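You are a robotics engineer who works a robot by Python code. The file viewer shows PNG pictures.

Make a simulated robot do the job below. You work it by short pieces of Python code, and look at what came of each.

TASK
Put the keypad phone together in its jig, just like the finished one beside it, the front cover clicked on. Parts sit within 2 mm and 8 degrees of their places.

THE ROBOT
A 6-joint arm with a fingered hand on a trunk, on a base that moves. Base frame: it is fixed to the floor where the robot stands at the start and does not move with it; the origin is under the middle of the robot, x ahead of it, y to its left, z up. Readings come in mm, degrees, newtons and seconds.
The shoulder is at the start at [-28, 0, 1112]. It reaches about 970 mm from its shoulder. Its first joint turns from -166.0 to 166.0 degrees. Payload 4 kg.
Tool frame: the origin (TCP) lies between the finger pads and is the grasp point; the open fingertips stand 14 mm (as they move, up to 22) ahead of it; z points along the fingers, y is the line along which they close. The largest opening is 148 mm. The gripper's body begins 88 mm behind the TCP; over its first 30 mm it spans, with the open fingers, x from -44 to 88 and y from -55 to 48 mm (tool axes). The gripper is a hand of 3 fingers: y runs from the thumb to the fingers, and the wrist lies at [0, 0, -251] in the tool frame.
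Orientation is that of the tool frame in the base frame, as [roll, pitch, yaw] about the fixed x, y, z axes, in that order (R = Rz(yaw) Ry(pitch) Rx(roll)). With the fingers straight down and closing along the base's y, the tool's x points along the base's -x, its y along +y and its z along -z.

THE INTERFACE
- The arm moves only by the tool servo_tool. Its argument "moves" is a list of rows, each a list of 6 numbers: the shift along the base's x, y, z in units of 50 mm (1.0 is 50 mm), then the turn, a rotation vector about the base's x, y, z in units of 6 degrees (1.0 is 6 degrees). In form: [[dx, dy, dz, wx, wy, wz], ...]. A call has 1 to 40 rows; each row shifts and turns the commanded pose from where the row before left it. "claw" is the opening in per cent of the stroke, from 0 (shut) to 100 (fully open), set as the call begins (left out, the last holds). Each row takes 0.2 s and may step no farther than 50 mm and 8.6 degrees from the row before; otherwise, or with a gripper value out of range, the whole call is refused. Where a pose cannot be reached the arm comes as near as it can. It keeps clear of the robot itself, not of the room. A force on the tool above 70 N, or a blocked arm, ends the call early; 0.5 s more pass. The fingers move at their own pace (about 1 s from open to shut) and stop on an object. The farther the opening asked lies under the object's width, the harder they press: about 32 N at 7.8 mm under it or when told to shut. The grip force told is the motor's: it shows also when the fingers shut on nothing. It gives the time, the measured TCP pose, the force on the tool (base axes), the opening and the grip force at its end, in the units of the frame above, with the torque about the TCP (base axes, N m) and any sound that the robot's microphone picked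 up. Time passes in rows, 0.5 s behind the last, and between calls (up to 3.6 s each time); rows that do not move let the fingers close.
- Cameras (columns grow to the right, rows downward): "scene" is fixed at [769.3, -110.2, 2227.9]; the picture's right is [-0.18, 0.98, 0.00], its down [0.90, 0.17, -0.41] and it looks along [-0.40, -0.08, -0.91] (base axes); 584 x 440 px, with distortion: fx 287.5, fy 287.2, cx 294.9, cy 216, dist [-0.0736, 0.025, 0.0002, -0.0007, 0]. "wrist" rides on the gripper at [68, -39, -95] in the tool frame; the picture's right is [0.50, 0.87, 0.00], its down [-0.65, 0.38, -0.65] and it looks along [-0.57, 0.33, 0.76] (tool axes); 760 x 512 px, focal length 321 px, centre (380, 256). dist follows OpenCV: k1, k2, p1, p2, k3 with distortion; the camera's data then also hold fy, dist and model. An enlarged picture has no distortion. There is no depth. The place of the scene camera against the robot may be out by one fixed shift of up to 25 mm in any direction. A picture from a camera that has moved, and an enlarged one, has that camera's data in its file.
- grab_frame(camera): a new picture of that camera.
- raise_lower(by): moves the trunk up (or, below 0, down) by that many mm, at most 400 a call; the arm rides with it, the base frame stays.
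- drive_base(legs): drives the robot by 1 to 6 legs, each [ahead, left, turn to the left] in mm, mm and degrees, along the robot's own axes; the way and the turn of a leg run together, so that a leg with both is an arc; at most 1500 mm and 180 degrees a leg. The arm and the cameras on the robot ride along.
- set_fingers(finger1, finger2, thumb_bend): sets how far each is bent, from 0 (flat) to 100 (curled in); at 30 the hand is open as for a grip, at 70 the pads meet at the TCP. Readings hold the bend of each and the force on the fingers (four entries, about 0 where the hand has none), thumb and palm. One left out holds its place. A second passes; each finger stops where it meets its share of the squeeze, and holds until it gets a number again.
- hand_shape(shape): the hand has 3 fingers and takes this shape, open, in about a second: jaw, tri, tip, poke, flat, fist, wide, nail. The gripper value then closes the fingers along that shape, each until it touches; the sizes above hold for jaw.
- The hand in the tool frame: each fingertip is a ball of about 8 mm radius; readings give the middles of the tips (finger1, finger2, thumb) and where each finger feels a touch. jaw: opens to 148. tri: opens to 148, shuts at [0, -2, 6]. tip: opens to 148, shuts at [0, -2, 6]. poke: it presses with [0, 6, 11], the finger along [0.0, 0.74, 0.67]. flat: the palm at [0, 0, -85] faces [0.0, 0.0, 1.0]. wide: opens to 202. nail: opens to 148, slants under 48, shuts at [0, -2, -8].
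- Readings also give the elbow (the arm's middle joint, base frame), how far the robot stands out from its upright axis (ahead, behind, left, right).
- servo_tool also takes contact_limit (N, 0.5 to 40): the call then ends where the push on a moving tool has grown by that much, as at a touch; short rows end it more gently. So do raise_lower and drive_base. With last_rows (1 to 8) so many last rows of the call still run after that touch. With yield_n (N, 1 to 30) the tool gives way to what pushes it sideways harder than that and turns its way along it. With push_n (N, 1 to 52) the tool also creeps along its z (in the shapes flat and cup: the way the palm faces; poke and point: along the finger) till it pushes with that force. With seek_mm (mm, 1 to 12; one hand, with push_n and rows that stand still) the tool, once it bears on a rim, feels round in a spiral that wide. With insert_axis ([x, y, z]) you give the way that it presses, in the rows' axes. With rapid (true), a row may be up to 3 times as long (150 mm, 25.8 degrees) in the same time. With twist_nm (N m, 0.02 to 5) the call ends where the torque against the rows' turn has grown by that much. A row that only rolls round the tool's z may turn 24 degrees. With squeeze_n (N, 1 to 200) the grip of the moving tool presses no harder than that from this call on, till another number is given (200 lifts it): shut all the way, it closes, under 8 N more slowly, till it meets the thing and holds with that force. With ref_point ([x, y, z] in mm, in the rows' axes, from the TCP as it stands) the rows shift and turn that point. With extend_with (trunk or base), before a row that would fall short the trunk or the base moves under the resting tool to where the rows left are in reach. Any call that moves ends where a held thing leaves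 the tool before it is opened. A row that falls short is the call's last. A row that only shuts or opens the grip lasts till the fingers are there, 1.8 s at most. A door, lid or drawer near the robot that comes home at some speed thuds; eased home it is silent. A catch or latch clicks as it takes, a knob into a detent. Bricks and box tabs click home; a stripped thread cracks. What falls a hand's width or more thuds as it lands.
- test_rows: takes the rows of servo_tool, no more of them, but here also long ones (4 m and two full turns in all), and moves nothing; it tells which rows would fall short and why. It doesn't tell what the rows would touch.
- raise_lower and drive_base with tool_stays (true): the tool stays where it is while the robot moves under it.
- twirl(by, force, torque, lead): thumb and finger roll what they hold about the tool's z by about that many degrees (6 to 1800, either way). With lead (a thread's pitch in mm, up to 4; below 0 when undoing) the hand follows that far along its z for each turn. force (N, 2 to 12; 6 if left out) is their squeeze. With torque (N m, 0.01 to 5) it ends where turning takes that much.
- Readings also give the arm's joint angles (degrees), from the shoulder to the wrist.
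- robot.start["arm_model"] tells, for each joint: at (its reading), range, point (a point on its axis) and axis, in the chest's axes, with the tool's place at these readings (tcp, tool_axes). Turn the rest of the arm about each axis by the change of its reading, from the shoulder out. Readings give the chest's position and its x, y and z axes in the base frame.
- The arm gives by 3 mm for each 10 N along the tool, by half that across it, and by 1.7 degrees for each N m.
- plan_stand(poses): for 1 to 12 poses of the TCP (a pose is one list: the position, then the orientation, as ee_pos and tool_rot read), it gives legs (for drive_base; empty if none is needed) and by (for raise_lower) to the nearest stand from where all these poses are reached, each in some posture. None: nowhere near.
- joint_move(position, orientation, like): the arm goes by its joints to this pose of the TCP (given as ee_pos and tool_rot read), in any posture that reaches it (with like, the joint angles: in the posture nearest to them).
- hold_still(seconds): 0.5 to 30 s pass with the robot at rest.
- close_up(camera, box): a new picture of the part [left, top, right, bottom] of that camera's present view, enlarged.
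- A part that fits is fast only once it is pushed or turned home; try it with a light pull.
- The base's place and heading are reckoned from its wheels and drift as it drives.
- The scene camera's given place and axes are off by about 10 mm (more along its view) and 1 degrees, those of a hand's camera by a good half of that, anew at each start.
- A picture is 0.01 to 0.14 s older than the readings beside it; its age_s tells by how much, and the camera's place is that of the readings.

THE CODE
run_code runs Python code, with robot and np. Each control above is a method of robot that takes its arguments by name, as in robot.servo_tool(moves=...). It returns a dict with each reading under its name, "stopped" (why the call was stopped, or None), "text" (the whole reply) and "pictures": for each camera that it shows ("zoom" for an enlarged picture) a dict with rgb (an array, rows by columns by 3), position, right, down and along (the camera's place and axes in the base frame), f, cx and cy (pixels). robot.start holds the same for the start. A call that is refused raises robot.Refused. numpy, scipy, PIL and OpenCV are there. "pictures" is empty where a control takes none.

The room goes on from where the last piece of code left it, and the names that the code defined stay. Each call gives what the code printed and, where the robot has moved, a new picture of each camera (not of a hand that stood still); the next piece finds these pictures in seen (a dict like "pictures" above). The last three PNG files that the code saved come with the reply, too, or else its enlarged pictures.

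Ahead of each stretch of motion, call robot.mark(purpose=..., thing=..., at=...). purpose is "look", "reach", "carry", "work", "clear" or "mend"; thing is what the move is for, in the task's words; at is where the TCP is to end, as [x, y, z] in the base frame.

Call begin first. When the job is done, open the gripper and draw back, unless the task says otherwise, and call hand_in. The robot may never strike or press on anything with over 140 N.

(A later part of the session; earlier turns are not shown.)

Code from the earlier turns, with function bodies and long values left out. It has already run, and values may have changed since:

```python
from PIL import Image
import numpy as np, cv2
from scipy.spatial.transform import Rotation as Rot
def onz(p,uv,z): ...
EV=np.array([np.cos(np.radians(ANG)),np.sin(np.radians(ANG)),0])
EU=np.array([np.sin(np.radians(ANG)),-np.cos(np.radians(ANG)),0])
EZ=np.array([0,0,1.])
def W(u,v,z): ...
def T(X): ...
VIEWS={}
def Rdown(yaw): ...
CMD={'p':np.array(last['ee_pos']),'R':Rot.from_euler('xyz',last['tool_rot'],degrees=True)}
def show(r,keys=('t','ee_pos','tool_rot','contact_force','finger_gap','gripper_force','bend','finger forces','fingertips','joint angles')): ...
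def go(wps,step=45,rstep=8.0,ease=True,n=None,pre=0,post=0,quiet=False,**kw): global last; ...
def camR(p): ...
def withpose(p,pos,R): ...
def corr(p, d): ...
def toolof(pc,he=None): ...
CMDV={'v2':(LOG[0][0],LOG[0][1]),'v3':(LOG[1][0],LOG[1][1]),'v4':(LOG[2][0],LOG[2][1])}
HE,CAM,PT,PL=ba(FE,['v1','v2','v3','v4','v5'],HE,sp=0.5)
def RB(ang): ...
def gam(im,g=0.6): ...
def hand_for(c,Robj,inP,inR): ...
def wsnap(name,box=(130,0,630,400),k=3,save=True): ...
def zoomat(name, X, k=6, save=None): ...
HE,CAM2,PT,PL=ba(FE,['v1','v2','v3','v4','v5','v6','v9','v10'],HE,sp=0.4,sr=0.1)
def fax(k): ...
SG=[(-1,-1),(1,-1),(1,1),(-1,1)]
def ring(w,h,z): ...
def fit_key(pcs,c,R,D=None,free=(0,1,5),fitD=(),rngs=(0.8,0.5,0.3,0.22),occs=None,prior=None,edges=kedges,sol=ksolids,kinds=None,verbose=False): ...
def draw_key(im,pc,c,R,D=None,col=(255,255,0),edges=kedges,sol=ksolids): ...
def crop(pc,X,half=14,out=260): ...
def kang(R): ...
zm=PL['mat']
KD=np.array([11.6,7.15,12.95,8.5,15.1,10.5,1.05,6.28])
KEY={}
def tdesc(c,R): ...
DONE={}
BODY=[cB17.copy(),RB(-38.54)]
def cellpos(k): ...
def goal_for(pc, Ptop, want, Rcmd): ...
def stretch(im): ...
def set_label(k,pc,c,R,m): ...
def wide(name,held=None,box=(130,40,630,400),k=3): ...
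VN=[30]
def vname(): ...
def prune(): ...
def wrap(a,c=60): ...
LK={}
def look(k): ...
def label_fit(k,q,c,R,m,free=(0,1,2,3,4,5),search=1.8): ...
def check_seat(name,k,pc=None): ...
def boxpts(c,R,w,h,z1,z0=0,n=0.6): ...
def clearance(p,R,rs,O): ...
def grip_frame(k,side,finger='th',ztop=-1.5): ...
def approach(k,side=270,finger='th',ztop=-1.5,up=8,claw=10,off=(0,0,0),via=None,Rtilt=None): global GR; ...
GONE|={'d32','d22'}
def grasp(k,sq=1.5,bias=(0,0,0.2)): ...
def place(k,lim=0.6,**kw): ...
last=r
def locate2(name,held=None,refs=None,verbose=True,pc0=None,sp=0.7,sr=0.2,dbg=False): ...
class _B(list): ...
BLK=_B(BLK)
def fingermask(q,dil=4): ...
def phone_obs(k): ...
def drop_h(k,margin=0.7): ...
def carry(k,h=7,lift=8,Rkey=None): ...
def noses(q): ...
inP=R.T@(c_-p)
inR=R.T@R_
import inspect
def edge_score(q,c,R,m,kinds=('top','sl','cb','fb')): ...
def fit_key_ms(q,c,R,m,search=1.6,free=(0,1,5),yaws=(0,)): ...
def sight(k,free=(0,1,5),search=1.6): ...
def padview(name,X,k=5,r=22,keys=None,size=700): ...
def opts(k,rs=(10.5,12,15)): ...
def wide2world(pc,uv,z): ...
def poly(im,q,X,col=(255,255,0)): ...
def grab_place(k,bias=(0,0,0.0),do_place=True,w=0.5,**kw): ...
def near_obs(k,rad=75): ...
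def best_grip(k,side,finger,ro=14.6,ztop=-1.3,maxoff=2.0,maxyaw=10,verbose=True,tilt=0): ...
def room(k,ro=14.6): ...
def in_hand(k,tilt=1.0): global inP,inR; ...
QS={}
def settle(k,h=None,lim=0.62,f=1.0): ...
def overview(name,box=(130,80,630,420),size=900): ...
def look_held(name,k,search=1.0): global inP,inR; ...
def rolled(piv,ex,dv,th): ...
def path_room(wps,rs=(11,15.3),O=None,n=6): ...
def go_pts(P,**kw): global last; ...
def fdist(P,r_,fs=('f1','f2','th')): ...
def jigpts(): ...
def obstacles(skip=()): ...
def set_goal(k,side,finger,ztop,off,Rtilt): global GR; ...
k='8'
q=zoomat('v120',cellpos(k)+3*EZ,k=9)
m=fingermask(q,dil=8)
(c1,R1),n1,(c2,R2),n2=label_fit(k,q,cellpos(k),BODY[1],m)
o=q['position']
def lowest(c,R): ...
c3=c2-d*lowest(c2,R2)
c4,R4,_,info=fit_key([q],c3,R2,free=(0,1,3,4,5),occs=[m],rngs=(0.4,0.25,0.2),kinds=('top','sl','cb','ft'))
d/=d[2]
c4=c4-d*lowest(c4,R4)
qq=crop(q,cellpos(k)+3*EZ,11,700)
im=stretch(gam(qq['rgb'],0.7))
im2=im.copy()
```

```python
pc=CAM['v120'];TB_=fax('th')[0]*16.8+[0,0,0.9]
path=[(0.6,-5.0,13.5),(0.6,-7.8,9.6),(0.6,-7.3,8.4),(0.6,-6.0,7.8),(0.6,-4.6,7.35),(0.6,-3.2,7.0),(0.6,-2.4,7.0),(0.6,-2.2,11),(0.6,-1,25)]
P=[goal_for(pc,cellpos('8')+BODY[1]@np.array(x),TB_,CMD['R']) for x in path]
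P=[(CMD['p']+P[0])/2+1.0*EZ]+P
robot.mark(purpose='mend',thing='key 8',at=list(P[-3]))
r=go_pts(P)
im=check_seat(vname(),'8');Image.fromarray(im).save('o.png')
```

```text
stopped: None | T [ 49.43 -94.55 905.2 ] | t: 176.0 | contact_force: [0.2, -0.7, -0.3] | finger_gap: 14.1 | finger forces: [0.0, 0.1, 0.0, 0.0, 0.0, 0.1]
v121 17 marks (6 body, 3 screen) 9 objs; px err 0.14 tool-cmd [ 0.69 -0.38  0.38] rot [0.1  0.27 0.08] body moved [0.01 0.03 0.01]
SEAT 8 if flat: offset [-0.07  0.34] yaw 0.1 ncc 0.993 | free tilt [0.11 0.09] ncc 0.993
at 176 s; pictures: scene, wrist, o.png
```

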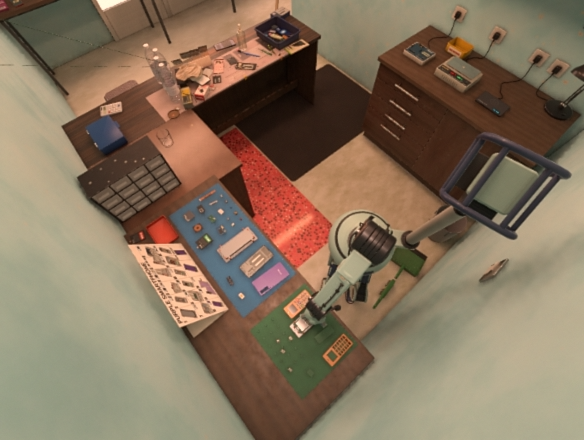

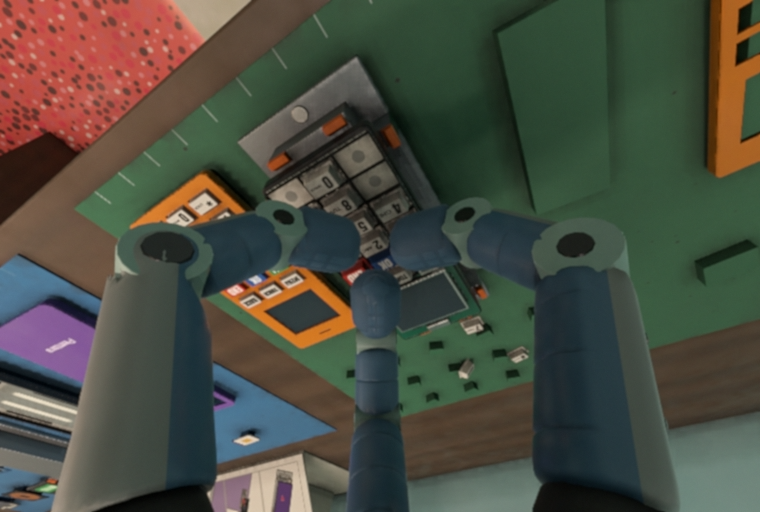

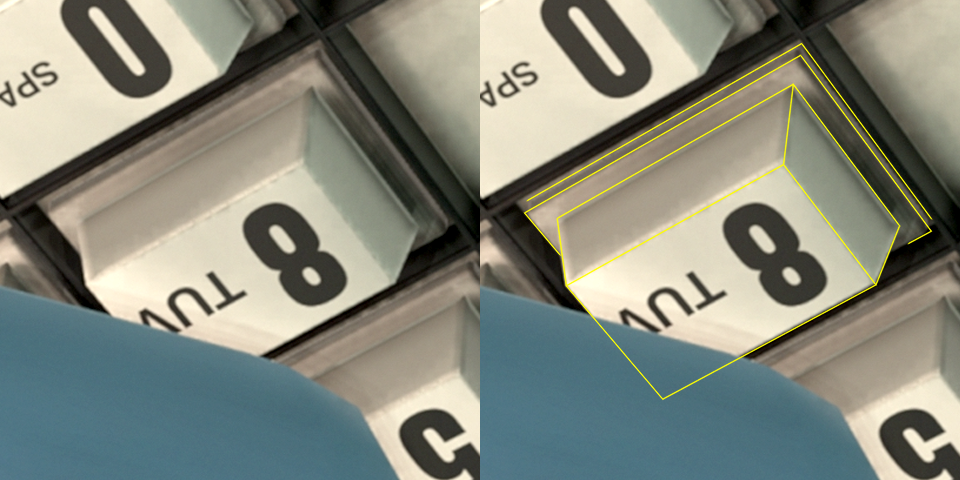

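```python
k='#'
gg=best_grip(k,0,'f2',maxyaw=4,ro=14.8,ztop=-1.6)
im=approach(k,**gg);room(k,15)
Image.fromarray(np.hstack([im,overview(f'v{VN[0]}')])).save('o.png')
```

```text
# 0 f2 yaw 38 turn [ 0. -0.  4.] off [ 0.  -0.6  0. ] room (1.6, 'blk1') to key 3.4
stopped: None | T [ 28.6  103.02 864.6 ] | t: 177.9 | tool_rot: [179.9, 0.0, 41.9] | contact_force: [-0.2, 0.0, -0.4] | finger_gap: 14.2 | joint angles: [30.2, 42.1, 0.0, 84.4, 5.8, 46.3, 14.4]
v122 0 marks (0 body, 0 screen) 12 objs; px err None tool-cmd [0.24 0.27 0.1 ] rot [0.02 0.05 0.13] body moved 
edge score 416 runner-up 255
key moved in map [-2.56  0.3   0.  ] -0.36 inl 0.7 top in tool [ 2.53 -0.9   6.51]
room (1.6, 'blk1')
at 178 s; pictures: scene, wrist, o.png
```

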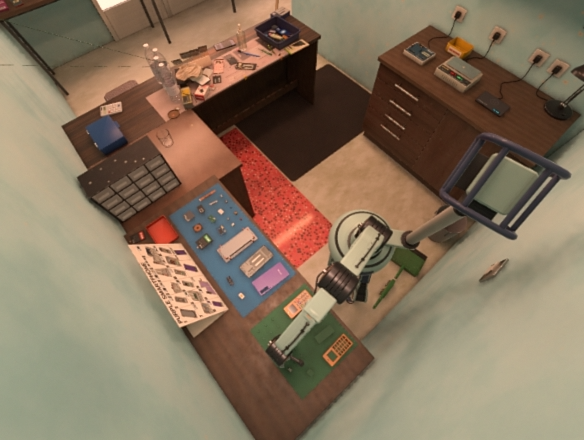

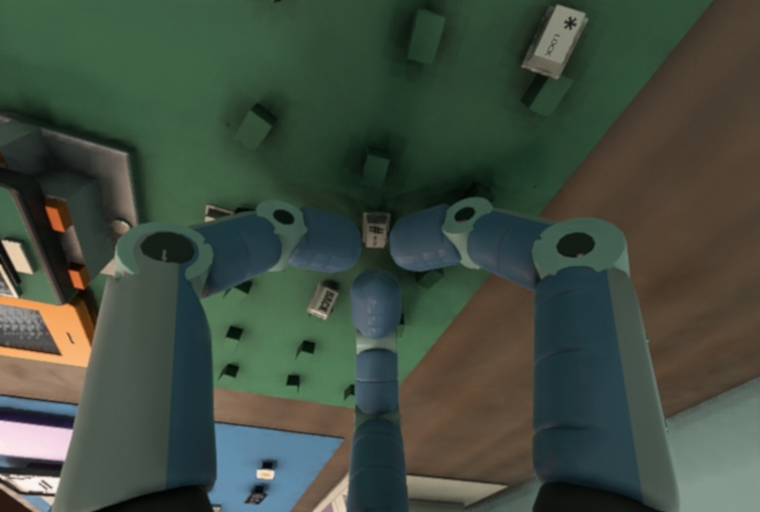

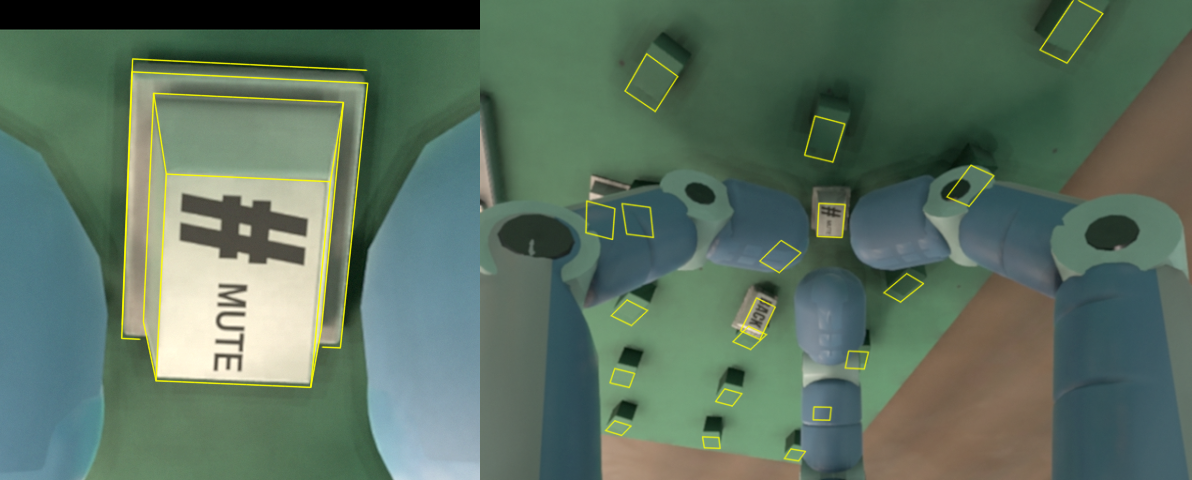

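```python
k='#';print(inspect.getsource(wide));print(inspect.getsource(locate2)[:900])
pc0=dict(CAM['v122']);pc0['position']=pc0['position']+2.56*EU-0.3*EV
KEY[k]=(KEY[k][0]+2.56*EU-0.3*EV,KEY[k][1])
pc=locate2('v122',k,pc0=pc0)
q=withpose(GR['q'],pc['position'],camR(pc));m=fingermask(q,dil=8);c_,R_,info=fit_key_ms(q,*KEY[k],m,search=0.8);print(T(c_),wrap(kang(R_)+39.5),info['inl'])
KEY[k]=(c_,R_);GR['pc']=pc;set_label(k,q,c_,R_,m)
O=near_obs(k);Rn=GR['R'].as_matrix();g=c_+KD[7]*EZ-Rn@GR['want']
for du in (-2,-1,0,1,2): print(du,[clearance(g+du*EU+dv_*EV,Rn,(11,15),O) for dv_ in (-1,0,1)])
Image.fromarray(overview('v122')).save('o.png')
```

```text
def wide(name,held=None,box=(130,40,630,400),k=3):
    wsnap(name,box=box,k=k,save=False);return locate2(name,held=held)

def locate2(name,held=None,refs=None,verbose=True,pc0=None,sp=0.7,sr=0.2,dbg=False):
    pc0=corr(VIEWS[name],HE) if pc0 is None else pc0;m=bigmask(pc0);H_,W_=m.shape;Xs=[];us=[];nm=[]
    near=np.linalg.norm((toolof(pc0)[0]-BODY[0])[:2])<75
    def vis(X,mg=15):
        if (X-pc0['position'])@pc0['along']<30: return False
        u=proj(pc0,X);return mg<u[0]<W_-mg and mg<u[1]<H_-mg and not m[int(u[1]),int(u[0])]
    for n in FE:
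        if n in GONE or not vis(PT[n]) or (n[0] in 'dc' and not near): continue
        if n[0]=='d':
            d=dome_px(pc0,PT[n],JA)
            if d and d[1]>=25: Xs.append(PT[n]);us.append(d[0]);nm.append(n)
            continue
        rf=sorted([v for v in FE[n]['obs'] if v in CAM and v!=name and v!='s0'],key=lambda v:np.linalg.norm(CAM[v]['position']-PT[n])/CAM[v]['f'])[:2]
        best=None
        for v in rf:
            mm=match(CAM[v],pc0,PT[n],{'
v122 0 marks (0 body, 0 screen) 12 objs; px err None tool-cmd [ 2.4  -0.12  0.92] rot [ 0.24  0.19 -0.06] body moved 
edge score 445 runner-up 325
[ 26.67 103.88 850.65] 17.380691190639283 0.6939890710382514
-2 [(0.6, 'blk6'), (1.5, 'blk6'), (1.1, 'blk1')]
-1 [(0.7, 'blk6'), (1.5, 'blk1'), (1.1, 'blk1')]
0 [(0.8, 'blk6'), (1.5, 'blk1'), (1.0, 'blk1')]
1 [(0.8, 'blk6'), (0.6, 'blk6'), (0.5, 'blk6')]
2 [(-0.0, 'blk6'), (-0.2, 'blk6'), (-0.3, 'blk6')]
at 178 s; pictures: o.png
```

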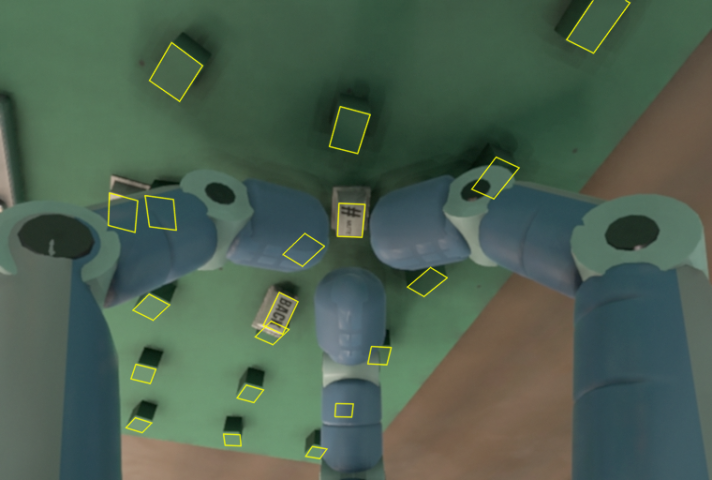

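```python
QS['*'].append(zoomat('v122',KEY['*'][0],k=6));QS['BACK'].append(zoomat('v122',KEY['BACK'][0],k=9))
ERR=[toolof(CAM['v122'])[0]-CMD['p']]
def wide(name,held=None,box=(130,40,630,400),k=3):
    wsnap(name,box=box,k=k,save=False);pc0=corr(VIEWS[name],HE)
    e=0.5*ERR[0]+0.5*np.clip(np.array(last['ee_pos'])-CMD['p']+0.4*EV-0.3*EZ,-3,3);pc0=dict(pc0);pc0['position']=pc0['position']+e
    pc=locate2(name,held=held,pc0=pc0,sp=0.9);ERR[0]=toolof(pc)[0]-CMD['p'];return pc
GR['g0']=0.1
im=grasp('#',bias=(0,0,0.1))
if im is not None:
    Image.fromarray(im).save('o.png');sk=(np.degrees(np.arctan2(inR[1,0],inR[0,0]))-150);print('skew',sk,inR)
```

```text
stopped: None | T [ 24.91 104.51 855.3 ] | t: 178.5 | contact_force: [0.6, 0.1, -0.6] | finger forces: [0.1, 0.0, 0.0, 0.0, 0.0, 0.0]
stopped: None | T [ 23.73 104.84 854.8 ] | t: 179.4 | contact_force: [-0.7, -0.4, 0.5] | finger_gap: 6.6 | finger forces: [1.8, 1.9, 0.1, 0.0, 1.7, 0.0] | fingertips: [[9.9, 5.7, -8.2], [-9.7, 5.8, -8.3], [0.4, -11.1, -8.0]]
  >> touch: [[7.8, 1.2, -0.2], [-4.8, 5.4, -0.9], [4.6, -6.6, -0.4]]
v123 1 marks (0 body, 0 screen) 13 objs; px err 0.38 tool-cmd [1.63 0.19 1.26] rot [-0.1   0.33  0.01] body moved 
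1.2 ncc 0.95 label shift [-0.32 -0.02] -2.8; edg inl 0.99; change [-0.35  0.1   0.01] [ 1.21 -0.04 -3.4 ] moved [ 1.4 -0.   0. ] -3.4
top in tool [-0.04  0.17 -1.16] noses (317.0, 418.0) gap-S 0.41
skew 7.675064979402492 [[-0.93  0.38 -0.01]
 [ 0.38  0.92 -0.01]
 [ 0.   -0.02 -1.  ]]
at 179 s; pictures: scene, wrist, o.png
```

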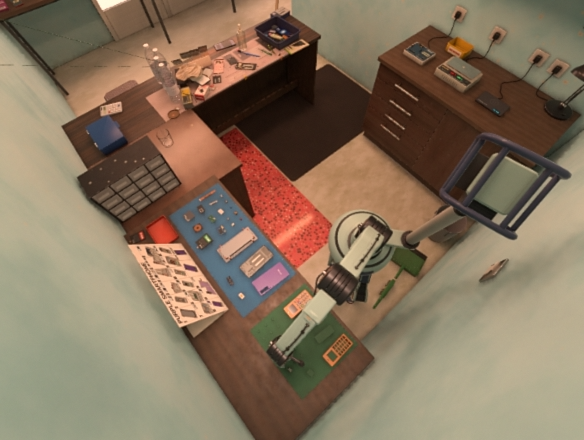

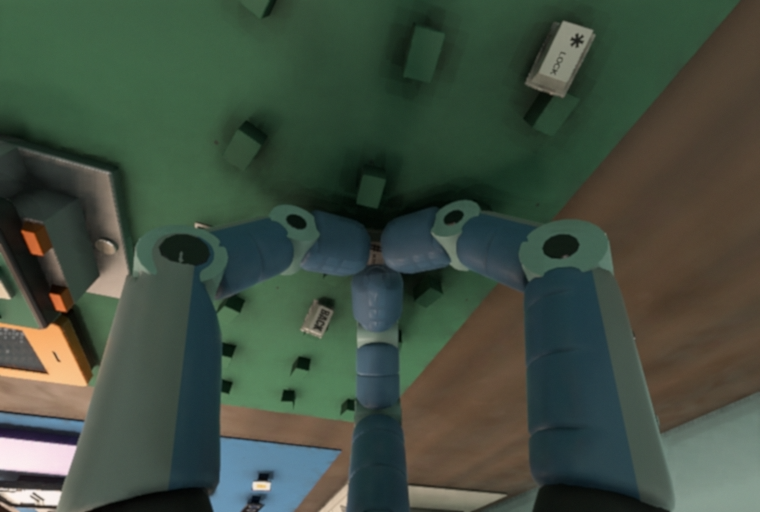

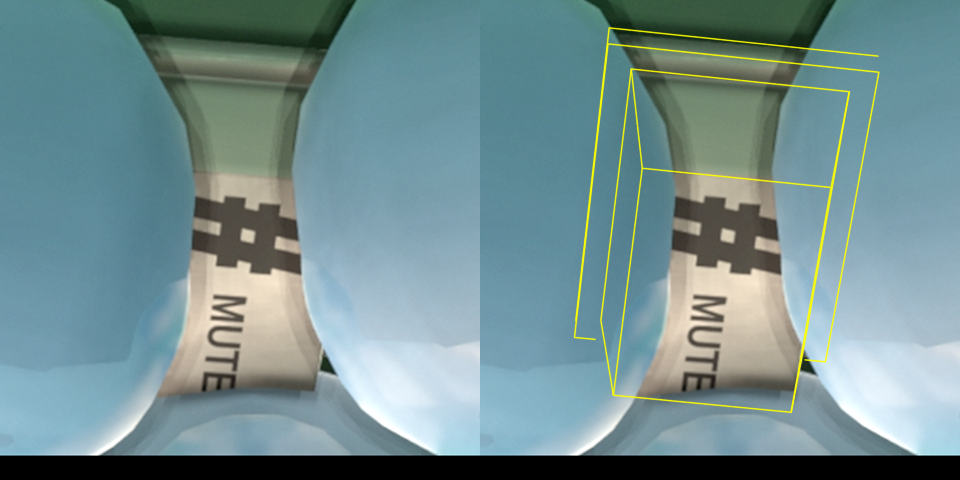

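```python
k='#';pT,RT=hand_for(cellpos(k),BODY[1],inP,inR);robot.mark(purpose='carry',thing='key #',at=list(pT))
r=go_pts([CMD['p']+z*EZ for z in (1.2,2.0,2.5,3.0)])
im=look(k);Image.fromarray(im).save('o.png');print('skew',np.degrees(np.arctan2(inR[1,0],inR[0,0]))-150,inR)
```

```text
stopped: None | T [ 24.91 104.51 857.9 ] | t: 180.3 | contact_force: [-0.3, 0.3, 0.4] | finger_gap: 6.5 | finger forces: [1.7, 1.8, 0.1, 0.0, 1.6, 0.0]
  >> touch: [[6.8, 1.1, -0.2], [-3.2, 5.5, -0.1], [4.0, -6.5, 0.0]]
v124 1 marks (0 body, 0 screen) 12 objs; px err 0.6 tool-cmd [1.36 0.13 0.55] rot [ 0.25  0.05 -0.06] body moved 
1.13 ncc 0.94 label shift [0.12 0.01] 1.0; edges  inl 0.97; change [0.05 0.2  0.01] [ 1.72 -0.04  1.36] noses (316.0, 418.0)
key in cell [-47.27 226.28 -25.44] yaw 14.27 tilt [ 0.88 -2.49] top in tool [-0.08  0.2  -1.17] gap-S 0.36
skew 6.319312525467012 [[-0.92  0.4  -0.02]
 [ 0.4   0.91 -0.04]
 [-0.   -0.05 -1.  ]]
at 180 s; pictures: scene, wrist, o.png
```

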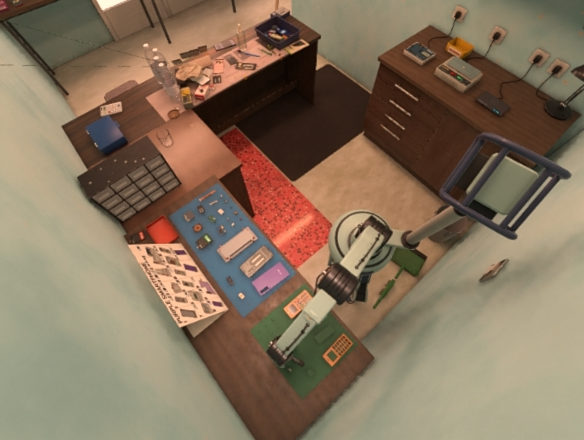

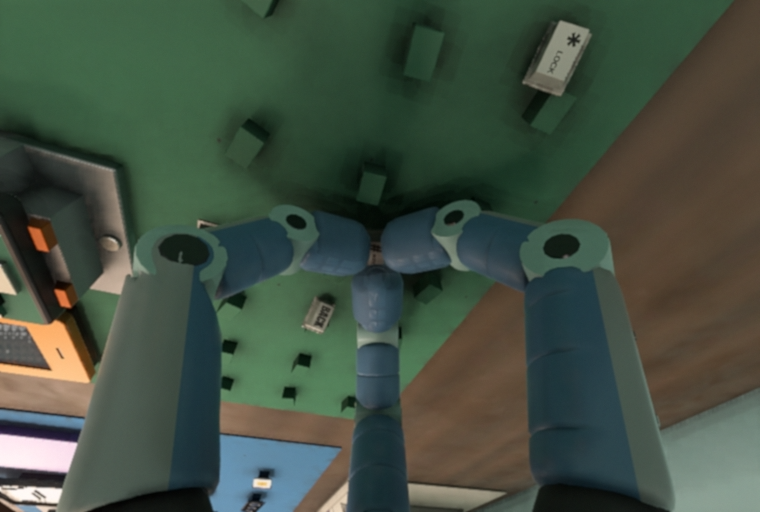

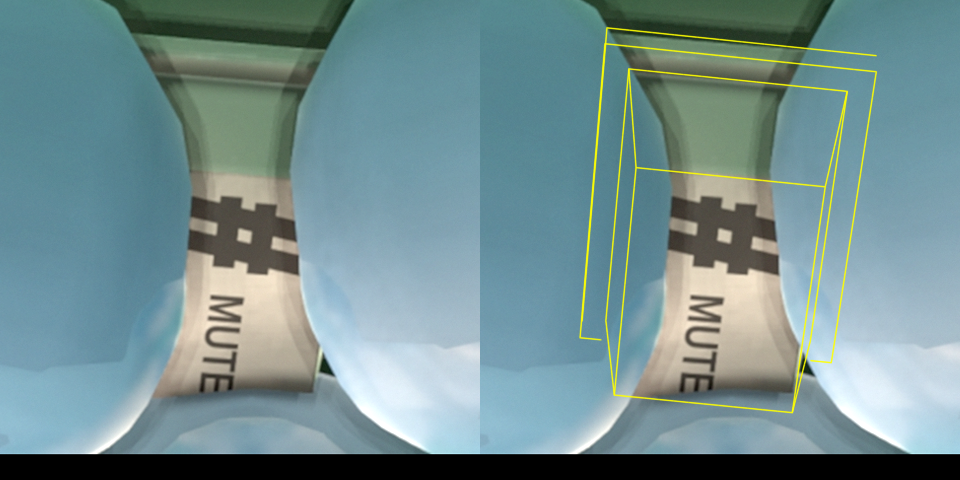

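```python
def level(f=1.0):
    global inP,inR
    top=inP+KD[7]*inR[:,2];n=inR[:,2];ax=np.cross(n,[0,0,-1.]);inR=Rot.from_rotvec(f*ax).as_matrix()@inR;inP=top-KD[7]*inR[:,2]
level();place('#',lift=6)
```

```text
stopped: None | T [  75.61 -121.44  892.2 ] | t: 182.9 | contact_force: [0.6, 0.0, 0.7] | finger_gap: 6.2 | finger forces: [1.1, 1.1, 0.0, 0.0, 1.2, 0.0] | joint angles: [32.2, 15.4, 0.0, 133.6, 11.1, 23.9, 20.2]
  >> touch: [[7.3, -0.4, 0.2], [-4.7, 4.9, 0.1], [2.7, -5.9, 0.2]]
v125 17 marks (6 body, 2 screen) 1 objs; px err 0.08 tool-cmd [1.13 0.14 0.82] rot [ 0.11  0.49 -0.02] body moved [0.06 0.05 0.03]
1.14 ncc 0.86 label shift [-0.67  0.11] -6.4; edg inl 0.99; change [-0.69  0.1  -0.  ] [-0.01  0.31 -6.69] noses (317.0, 403.0)
slid in the pinch by 0.45
key in cell [0.32 0.28 7.77] yaw 5.62 tilt [ 0.45 -0.29] top in tool [ 0.18  0.09 -0.72] gap-S -1.05
release height 2.6
stopped: None | T [  76.53 -121.46  886.6 ] | t: 183.7 | contact_force: [-1.0, 0.4, 0.3] | finger forces: [1.1, 1.1, 0.0, 0.1, 1.2, 0.0]
  >> touch: [[7.1, 0.4, 0.0], [-4.1, 4.6, -0.3], [3.4, -6.0, -0.4]]
v126 18 marks (6 body, 1 screen) 0 objs; px err 0.07 tool-cmd [0.84 0.11 0.22] rot [ 0.09  0.37 -0.02] body moved [-0.01 -0.02  0.01]
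1.08 ncc 0.91 label shift [-0.01  0.  ] 6.3; edge inl 1.00; change [-0.24 -0.05  0.  ] [-0.27  1.89  5.64] noses (317.0, 403.0)
key in cell [0.07 0.19 3.02] yaw -0.44 tilt [ 2.29 -0.07] top in tool [ 0.2   0.06 -0.72] gap-S -0.35
stopped: None | T [  75.81 -120.89  899.4 ] | t: 185.3 | ee_pos: [597.5, -61.6, 899.4] | contact_force: [-0.5, -0.2, -1.8] | finger_gap: 13.9 | fingertips: [[13.6, 8.1, -7.5], [-13.6, 7.9, -8.7], [-0.4, -14.7, -7.6]]
v127 19 marks (8 body, 2 screen) 0 objs; px err 0.09 tool-cmd [0.91 0.1  0.39] rot [0.12 0.38 0.02] body moved [ 0.02  0.04 -0.01]
SEAT # if flat: offset [ 0.16 -0.03] yaw 0.3 ncc 0.989 | free tilt [-0.56  0.3 ] ncc 0.995
at 185 s; pictures: scene, wrist, o.png
```

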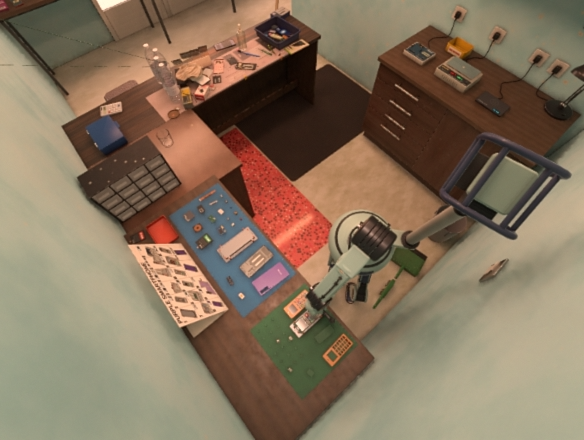

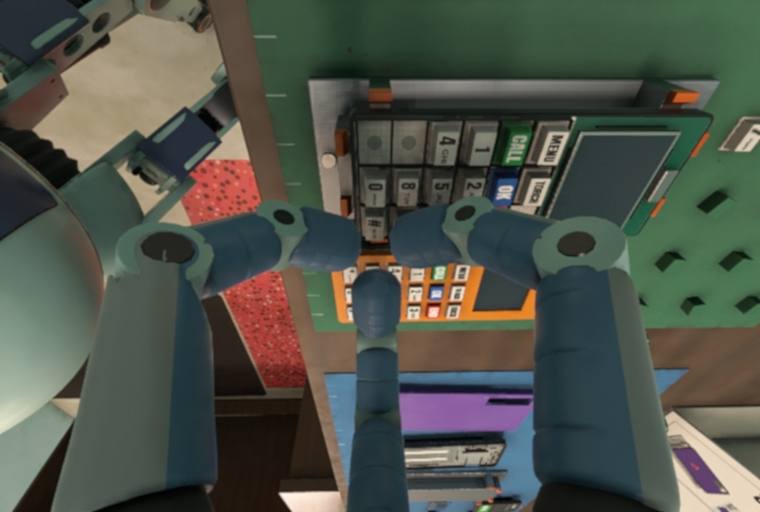

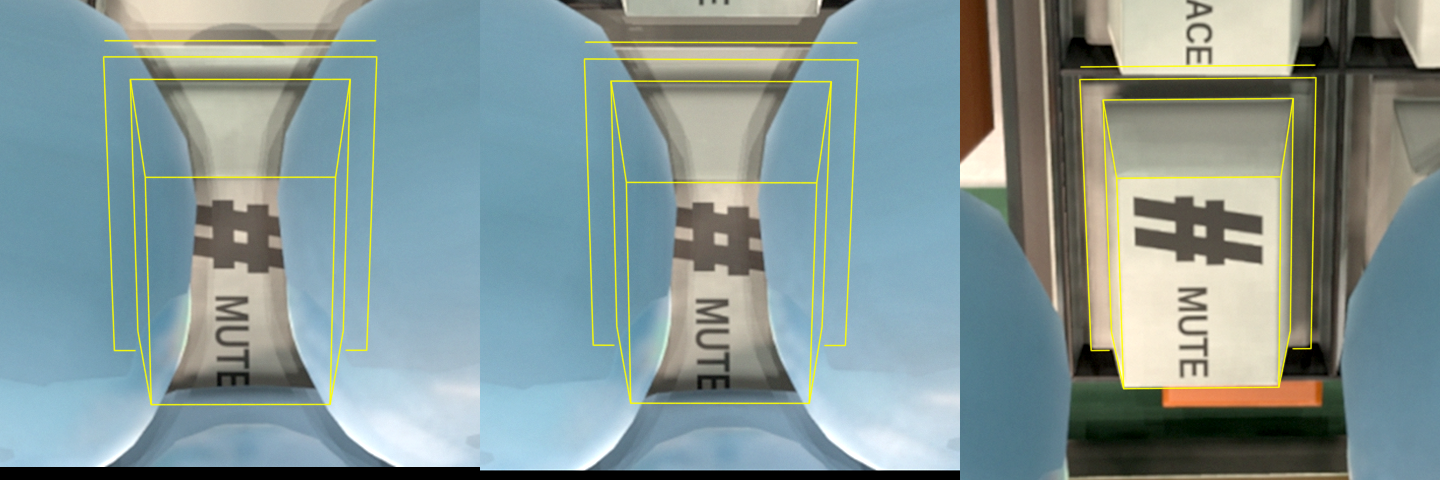

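```python
def refit6(k):
    qs=QS[k];c,R=KEY[k];ms=[fingermask(q,dil=8) for q in qs]
    c_,R_,_,info=fit_key(qs,c,R,free=(0,1,2,3,4,5),occs=ms,rngs=(1.2,0.8,0.5,0.3),kinds=('top','sl','cb','ft'))
    print(k,tdesc(c_,R_),'inl',round(info['inl'],2),'lowest',min((c_+R_@[a*7.55,b*5.25,0])[2] for a,b in SG)-zm)
    ims=[]
    for q in qs:
        qq=crop(q,c_+3*R_[:,2],13,300);im=stretch(gam(qq['rgb'],0.8));draw_key(im,qq,c_,R_);ims.append(im)
    return c_,R_,ims
a=refit6('BACK');b=refit6('*')
Image.fromarray(np.hstack(a[2]+b[2])).save('o.png')
for side in (180,90,0,270): best_grip('7',side,'f1',maxyaw=5,maxoff=2.0,tilt=6)
```

```text
BACK [ 71.85  93.55 856.13] normal [-0.71  0.2   0.68] tilt 47.2 xaxis [ 0.66 -0.17  0.73] inl 0.56 lowest -0.11868235391955295
* [-50.77 126.36 855.66] normal [-0.35 -0.42  0.84] tilt 33.0 xaxis [ 0.93 -0.04  0.36] inl 0.61 lowest 0.1396728049326157
7 180 f1 yaw 81 turn [3.4 4.6 4.5] off [0.9 0.3 0. ] room (-1.5, 'blk10') to key 2.5
7 90 f1 yaw -9 turn [-3.8 -4.6  1.5] off [-0.9 -0.   0. ] room (-3.0, 'blk10') to key 2.5
7 0 f1 yaw -99 turn [-1.2 -5.9 -1.7] off [-0.3  1.2  0. ] room (-2.7, 'blk10') to key 2.6
7 270 f1 yaw 171 turn [4.7 3.7 2.4] off [ 1.9 -0.5  0. ] room (-4.4, 'blk10') to key 2.7
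at 185 s; pictures: o.png
```

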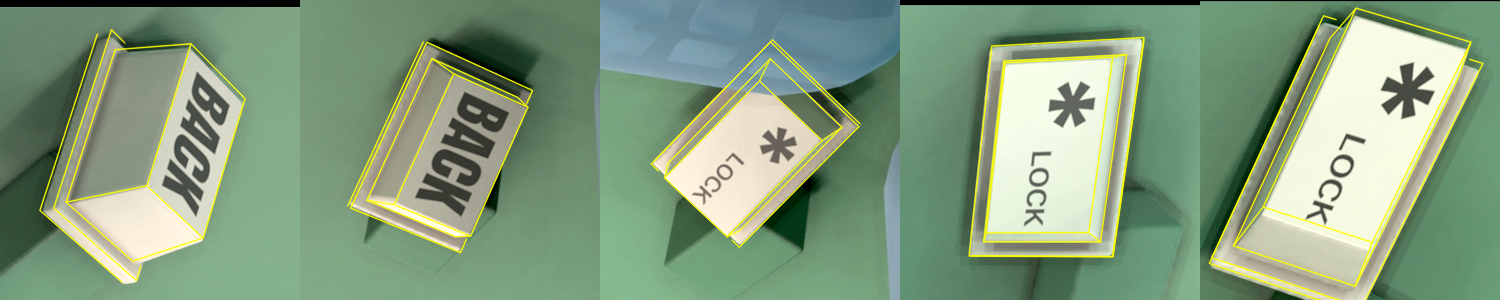

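```python
k='7';R7=Rdown(110.5);F1B=fax('f1')[0]*17.4+[0,0,0.9]
s7=W(32.4,41.7,zm+4.3)-R7.apply(F1B);e7=W(43.7,41.4,zm+4.3)-R7.apply(F1B);print(T(s7),T(e7))
O=near_obs(k)
for a in (0,0.33,0.66,1): print(clearance(s7+a*(e7-s7),R7.as_matrix(),(15.2,),O),end=' ')
c,R=KEY[k];print('to key',clearance(s7,R7.as_matrix(),(15.2,),[('7',boxpts(c,R,KD[0],KD[1],KD[7]))]))
p0=CMD['p'].copy();pre=s7+8*EZ-0.7*ERR[0]
wps=[(p0+0.45*(pre-p0)*[1,1,0],Rdown(62)),(W(50,22,897),Rdown(100)),(W(47.5,45,878),R7),(pre,R7)];print(path_room(wps))
robot.mark(purpose='reach',thing='key 7',at=list(s7))
r=go(wps,step=32,quiet=True);show(r,('t','tool_rot','contact_force','finger forces','joint angles'))
GONE.add('k7');n=vname();prune();pc=wide(n,k,box=(100,60,660,460));q=zoomat(n,c+3*EZ,k=8);m=fingermask(q,dil=8)
c_,R_,info=fit_key_ms(q,c,R,m,search=1.6);print('moved',T(c_)-T(c),kang(R_)-kang(R))
qq=crop(q,c_+3*EZ,13,480);im=stretch(qq['rgb']);draw_key(im,qq,c_,R_)
Image.fromarray(np.hstack([im,overview(n)])).save('o.png')
```

```text
[ 47.47  50.4  855.85] [ 58.77  50.1  855.85]
(1.2, 'blk10') (0.4, 'blk10') (0.9, 'blk10') (1.6, 'blk10') to key (1.3, '7')
[(12.7, 'keys'), (13.0, 'keys'), (15.1, 'jig'), (4.5, 'blk10')]
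stopped: None | T [ 47.71  50.6  863.1 ] | t: 188.4 | tool_rot: [179.8, -0.3, 110.5] | contact_force: [-1.1, -0.5, -0.7] | finger forces: [0.0, 0.1, 0.0, 0.1, 0.0, 0.0] | joint angles: [31.5, 35.9, 0.0, 98.3, 7.3, 39.0, -57.2]
v128 0 marks (0 body, 0 screen) 8 objs; px err None tool-cmd [0.95 0.02 0.37] rot [-0.   -0.12 -0.02] body moved 
edge score 212 runner-up 173
moved [-1.08  0.    0.  ] -1.4053775339598147
at 188 s; pictures: scene, wrist, o.png
```

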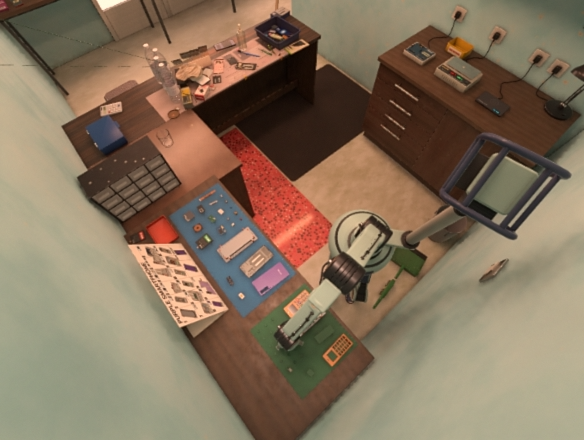

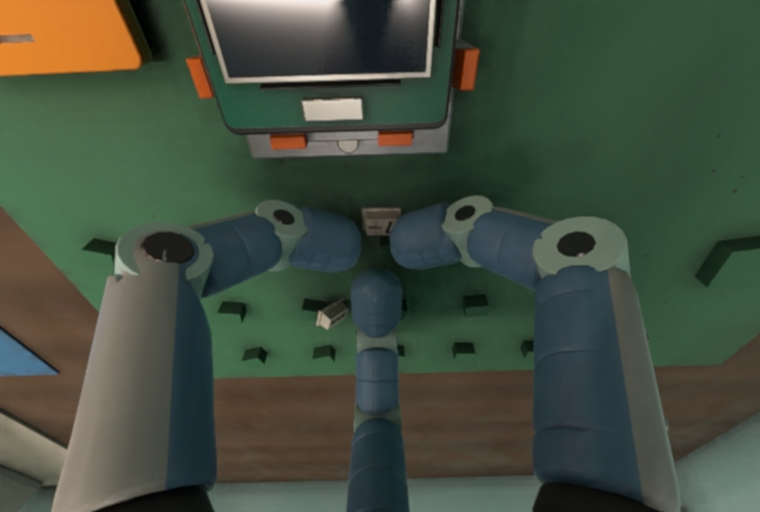

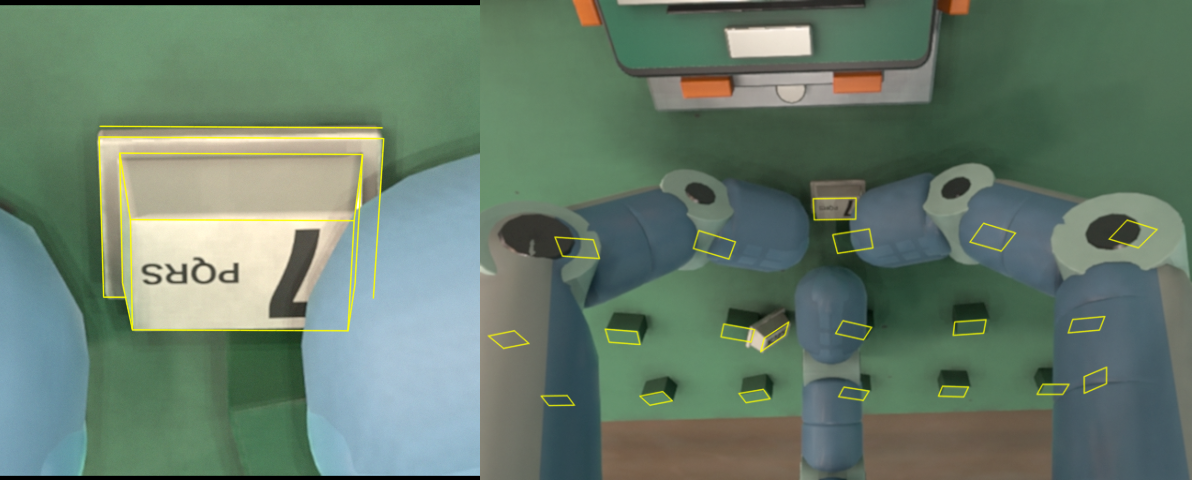

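```python
KEY['7']=(c_,R_)
S=goal_for(pc,W(31.4,41.7,zm+4.3),F1B,R7);E=goal_for(pc,W(43.2,41.3,zm+4.3),F1B,R7);dz=(CMD['p']-S)[2]
robot.mark(purpose='work',thing='key 7',at=list(E))
r=go_pts([S+0.55*dz*EZ,S+0.12*dz*EZ,S+0.1*(E-S),S+0.38*(E-S),S+0.66*(E-S),S+0.88*(E-S),E])
n=vname();pc=wide(n,k,box=(100,60,660,460));q=zoomat(n,W(54,45,zm+3),k=6);Image.fromarray(stretch(q['rgb'])).save('o.png')
```

```text
stopped: None | T [ 56.73  49.09 857.7 ] | t: 190.2 | contact_force: [1.4, 1.2, 2.8] | finger_gap: 14.4 | finger forces: [3.8, 0.0, 0.0, 0.1, 0.1, 0.0]
  >> touch: [[11.9, 5.8, -0.6], -, -]
v129 0 marks (0 body, 0 screen) 11 objs; px err None tool-cmd [ 0.53 -0.39  1.17] rot [0.01 0.39 0.09] body moved
at 190 s; pictures: scene, wrist, o.png
```

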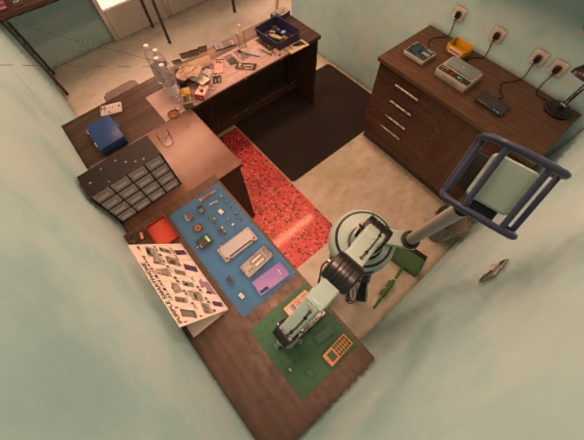

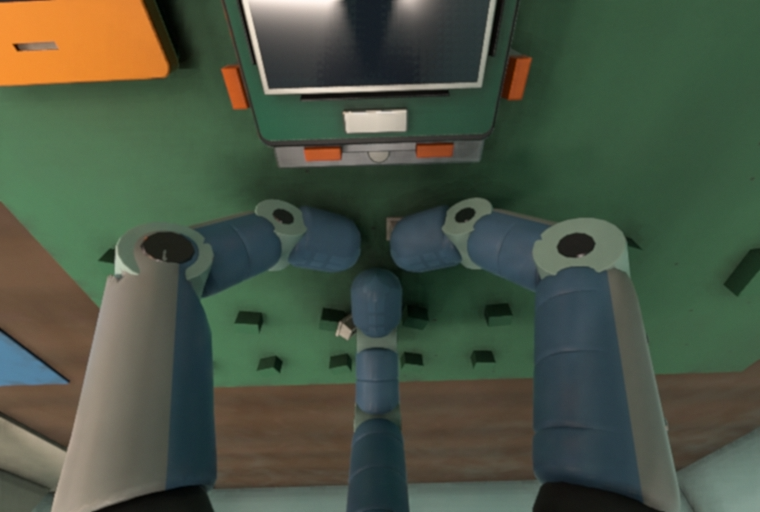

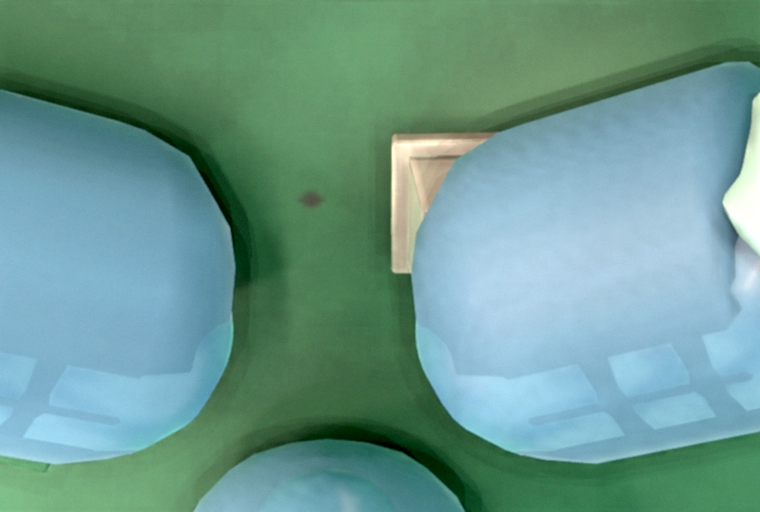

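```python
for uv in ((392,134),(392,272),(490,133)): print(T(onz(q,uv,zm+1.0)))
c,R=KEY['7'];print('was',[T(c+R@[7.55,b*5.25,1]) for b in (-1,1)])
print(last['text'][:700])
im=stretch(q['rgb']);draw_key(im,q,c,R);poly(im,q,BLK[10][0]+ring(10.5,7.2,8)@BLK[10][1].T,(255,0,255));Image.fromarray(im).save('o.png');print(T(BLK[10][0]+ring(10.5,7.2,8)@BLK[10][1].T))
```

```text
[ 53.24  37.04 851.65]
[ 53.15  47.87 851.65]
[ 47.16  37.07 851.65]
was [array([ 52.51,  38.61, 851.65]), array([ 52.75,  49.11, 851.65])]
t: 190.2
ee_pos: [740.8, -155.0, 857.7]
tool_rot: [179.6, -0.1, 110.5]
contact_force: [1.4, 1.2, 2.8]
moment: [0.05, -0.01, -0.01]
finger_gap: 14.4
gripper_force: 0.0
shape: nail
bend: [71.0, 71.0, 59.0]
finger forces: [3.8, 0.0, 0.0, 0.1, 0.1, 0.0]
fingertips: [[12.7, 7.6, -8.3], [-13.6, 7.9, -8.7], [-0.4, -14.7, -7.6]]
touch: [[11.9, 5.8, -0.6], -, -]
joint angles: [32.6, 36.3, 0.0, 98.9, 7.9, 37.9, -58.7]
elbow: [545.2, -13.6, 1358.1]
joints allow a turn about the tool's z of: [230.0, -110.0]
trunk travel left (down, up): [-262.0, 54.0]
robot x, y, heading: [322.3, 123.3, 0.2]
stands out: [477.0, 286.0, 360.0, 340.0]
chest position: [263.9, 122.1, 1116.9]
chest axes: [[0.9895, 0.0056, -0.
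[[ 36.54  49.77 858.65]
 [ 46.86  51.68 858.65]
 [ 45.55  58.76 858.65]
 [ 35.22  56.84 858.65]]
at 190 s; pictures: o.png
```

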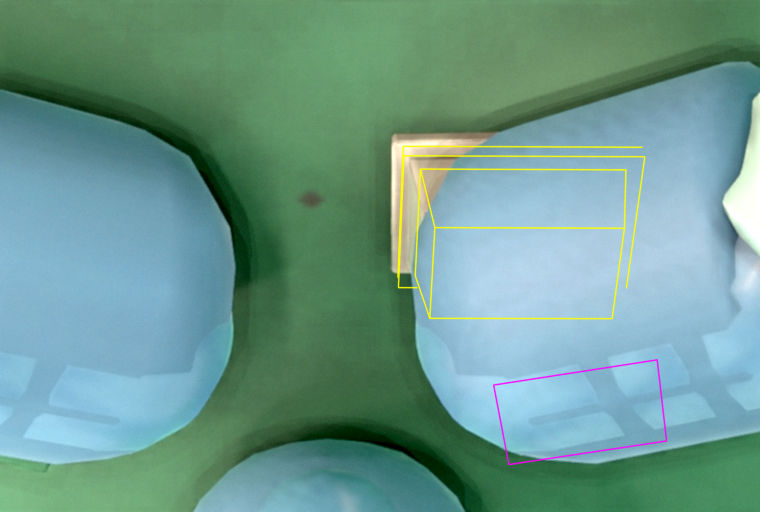

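```python
KEY['BACK']=(a[0],a[1]) if isinstance(a,tuple) else KEY['BACK'];KEY['*']=(b[0],b[1])
O=near_obs('7',90);c,R=KEY['7'];K7=[('7',boxpts(c,R,KD[0],KD[1],KD[7]))]
for yw in (96,100,104,110):
    Rr=Rdown(yw)
    for v_ in (41.0,):
        s_=W(30.6,v_,zm+2.7)-Rr.apply(F1B);e_=W(41.2,v_,zm+2.7)-Rr.apply(F1B)
        print(yw,v_,T(s_).round(1),[[(o[0],min(clearance(s_+x*(e_-s_),Rr.as_matrix(),(15.2,),[o])[0] for x in (0,.25,.5,.75,1))) for o in O if o[0] in('blk10','blk11','blk6','BACK','jig','blk9')]],clearance(s_,Rr.as_matrix(),(15.2,),K7))
Om=obstacles(('7',))
print('pinch room by key place (side 180):')
for u_ in (52,54,56,58):
    row=[]
    for an in (0,10,20,30):
        KEYs=KEY['7'];KEY['7']=(W(u_,44,zm),RB(an-39.5));O2=near_obs('7');row.append((an,[clearance(grip_frame('7',sd)[0],grip_frame('7',sd)[1].as_matrix(),(11,14.5),O2) for sd in (180,90)]));KEY['7']=KEYs
    print(u_,row)
```

```text
96 41.0 [ 47.4  45.6 854.2] [[('blk6', 8.3), ('blk9', 8.0), ('blk10', -1.2), ('blk11', 6.0), ('BACK', 0.6), ('jig', 0.4)]] (0.8, '7')
100 41.0 [ 47.   46.8 854.2] [[('blk6', 5.7), ('blk9', 9.1), ('blk10', -1.5), ('blk11', 8.0), ('BACK', 0.5), ('jig', 4.1)]] (0.8, '7')
104 41.0 [ 46.6  47.9 854.2] [[('blk6', 3.3), ('blk9', 10.2), ('blk10', -1.3), ('blk11', 7.4), ('BACK', 1.7), ('jig', 7.9)]] (0.8, '7')
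110 41.0 [ 45.7  49.6 854.2] [[('blk6', 0.9), ('blk9', 11.8), ('blk10', -0.3), ('blk11', 4.5), ('BACK', 4.2), ('jig', 13.6)]] (0.8, '7')
pinch room by key place (side 180):
52 [(0, [(-6.9, 'jig'), (-1.9, 'blk10')]), (10, [(-2.3, 'jig'), (-3.2, 'blk10')]), (20, [(0.4, 'blk10'), (-4.4, 'blk10')]), (30, [(-1.4, 'blk10'), (-5.4, 'jig')])]
54 [(0, [(-6.9, 'jig'), (-0.3, 'blk10')]), (10, [(-1.2, 'jig'), (-1.8, 'blk10')]), (20, [(2.2, 'blk10'), (-3.5, 'blk10')]), (30, [(0.2, 'blk10'), (-5.4, 'jig')])]
56 [(0, [(-6.7, 'jig'), (1.4, 'blk10')]), (10, [(-0.6, 'jig'), (-0.2, 'blk10')]), (20, [(3.0, 'blk10'), (-2.3, 'blk10')]), (30, [(1.9, 'blk10'), (-7.0, 'jig')])]
58 [(0, [(-5.6, 'jig'), (3.2, 'blk10')]), (10, [(-0.1, 'jig'), (1.5, 'blk10')]), (20, [(3.4, 'blk10'), (-1.6, 'jig')]), (30, [(3.8, 'blk10'), (-7.9, 'jig')])]
at 190 s; pictures: none, as the robot has not moved
```

```python
ALL=np.vstack([P for n_,P in O]);res=[]
for yw in (100,102,104,106,108,110):
  Rr=Rdown(yw);Rm=Rr.as_matrix()
  for r_ in (15.2,16.6,18,19.5):
    for v_ in (40.5,41.0,41.5):
        B_=fax('f1')[0]*(r_+2.2)+[0,0,0.9];s_=W(30.4,v_,zm+2.9)-Rr.apply(B_);e_=W(43.5,v_+0.8,zm+2.9)-Rr.apply(B_)
        cl=min(fdist((ALL-(s_+x*(e_-s_)))@Rm,r_).min() for x in (0,.15,.3,.45,.6,.8,1));res.append((round(cl,2),yw,r_,v_))
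res.sort(reverse=True);print(res[:12])
```

```text
[(0.39, 110, 16.6, 40.5), (-0.07, 110, 16.6, 41.0), (-0.18, 108, 16.6, 40.5), (-0.25, 110, 15.2, 41.0), (-0.3, 108, 16.6, 41.0), (-0.4, 110, 18, 40.5), (-0.49, 110, 18, 41.0), (-0.53, 110, 16.6, 41.5), (-0.53, 110, 15.2, 41.5), (-0.53, 108, 16.6, 41.5), (-0.53, 108, 15.2, 41.5), (-0.58, 110, 18, 41.5)]
at 190 s; pictures: none, as the robot has not moved
```

```python
F1B=fax('f1')[0]*18.9+[0,0,0.9]
def goal_from(name,Pt,want,Rcmd):
    p,R=toolof(CAM[name]);p_c,R_c=CMDV[name];Rn=(Rcmd*R_c.inv()).as_matrix()@R;return p_c+(Pt-Rn@np.array(want))-p
S=goal_from('v128',W(29.4,40.5,zm+8.8),F1B,R7);p0=CMD['p'].copy()
robot.mark(purpose='mend',thing='key 7',at=list(S))
r=go_pts([np.r_[p0[:2],S[2]-0.5],np.r_[(p0*0.5+S*0.5)[:2],S[2]+0.7],S],claw=12)
n=vname();pc=wide(n,k,box=(100,60,660,460));c,R=KEY['7'];q=zoomat(n,c+3*EZ,k=8);m=fingermask(q,dil=8)
c_,R_,info=fit_key_ms(q,c,R,m,search=1.6);print('key',T(c_),wrap(kang(R_)+39.5));p,Rt=toolof(pc);print('ball',T(p+Rt@F1B),last['fingertips'])
qq=crop(q,c_+3*EZ+3*EV,15,600);im=stretch(qq['rgb']);draw_key(im,qq,c_,R_);poly(im,qq,BLK[10][0]+ring(10.5,7.2,8)@BLK[10][1].T,(255,0,255))
Image.fromarray(im).save('o.png')
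```

```text
stopped: None | T [ 45.86  49.08 860.2 ] | t: 191.1 | contact_force: [-0.3, -0.3, 0.1] | finger_gap: 18.3 | finger forces: [0.0, 0.0, 0.1, 0.0, 0.0, 0.0]
v130 1 marks (0 body, 0 screen) 10 objs; px err 0.3 tool-cmd [ 1.45 -0.09 -0.14] rot [-0.1   0.04  0.07] body moved 
edge score 354 runner-up 281
key [ 46.12  44.11 850.65] -0.29040591639773083
ball [ 29.91  40.38 858.97] [[15.2, 7.9, -7.9], [-14.4, 8.6, -7.4], [-0.3, -17.1, -7.8]]
at 191 s; pictures: scene, wrist, o.png
```

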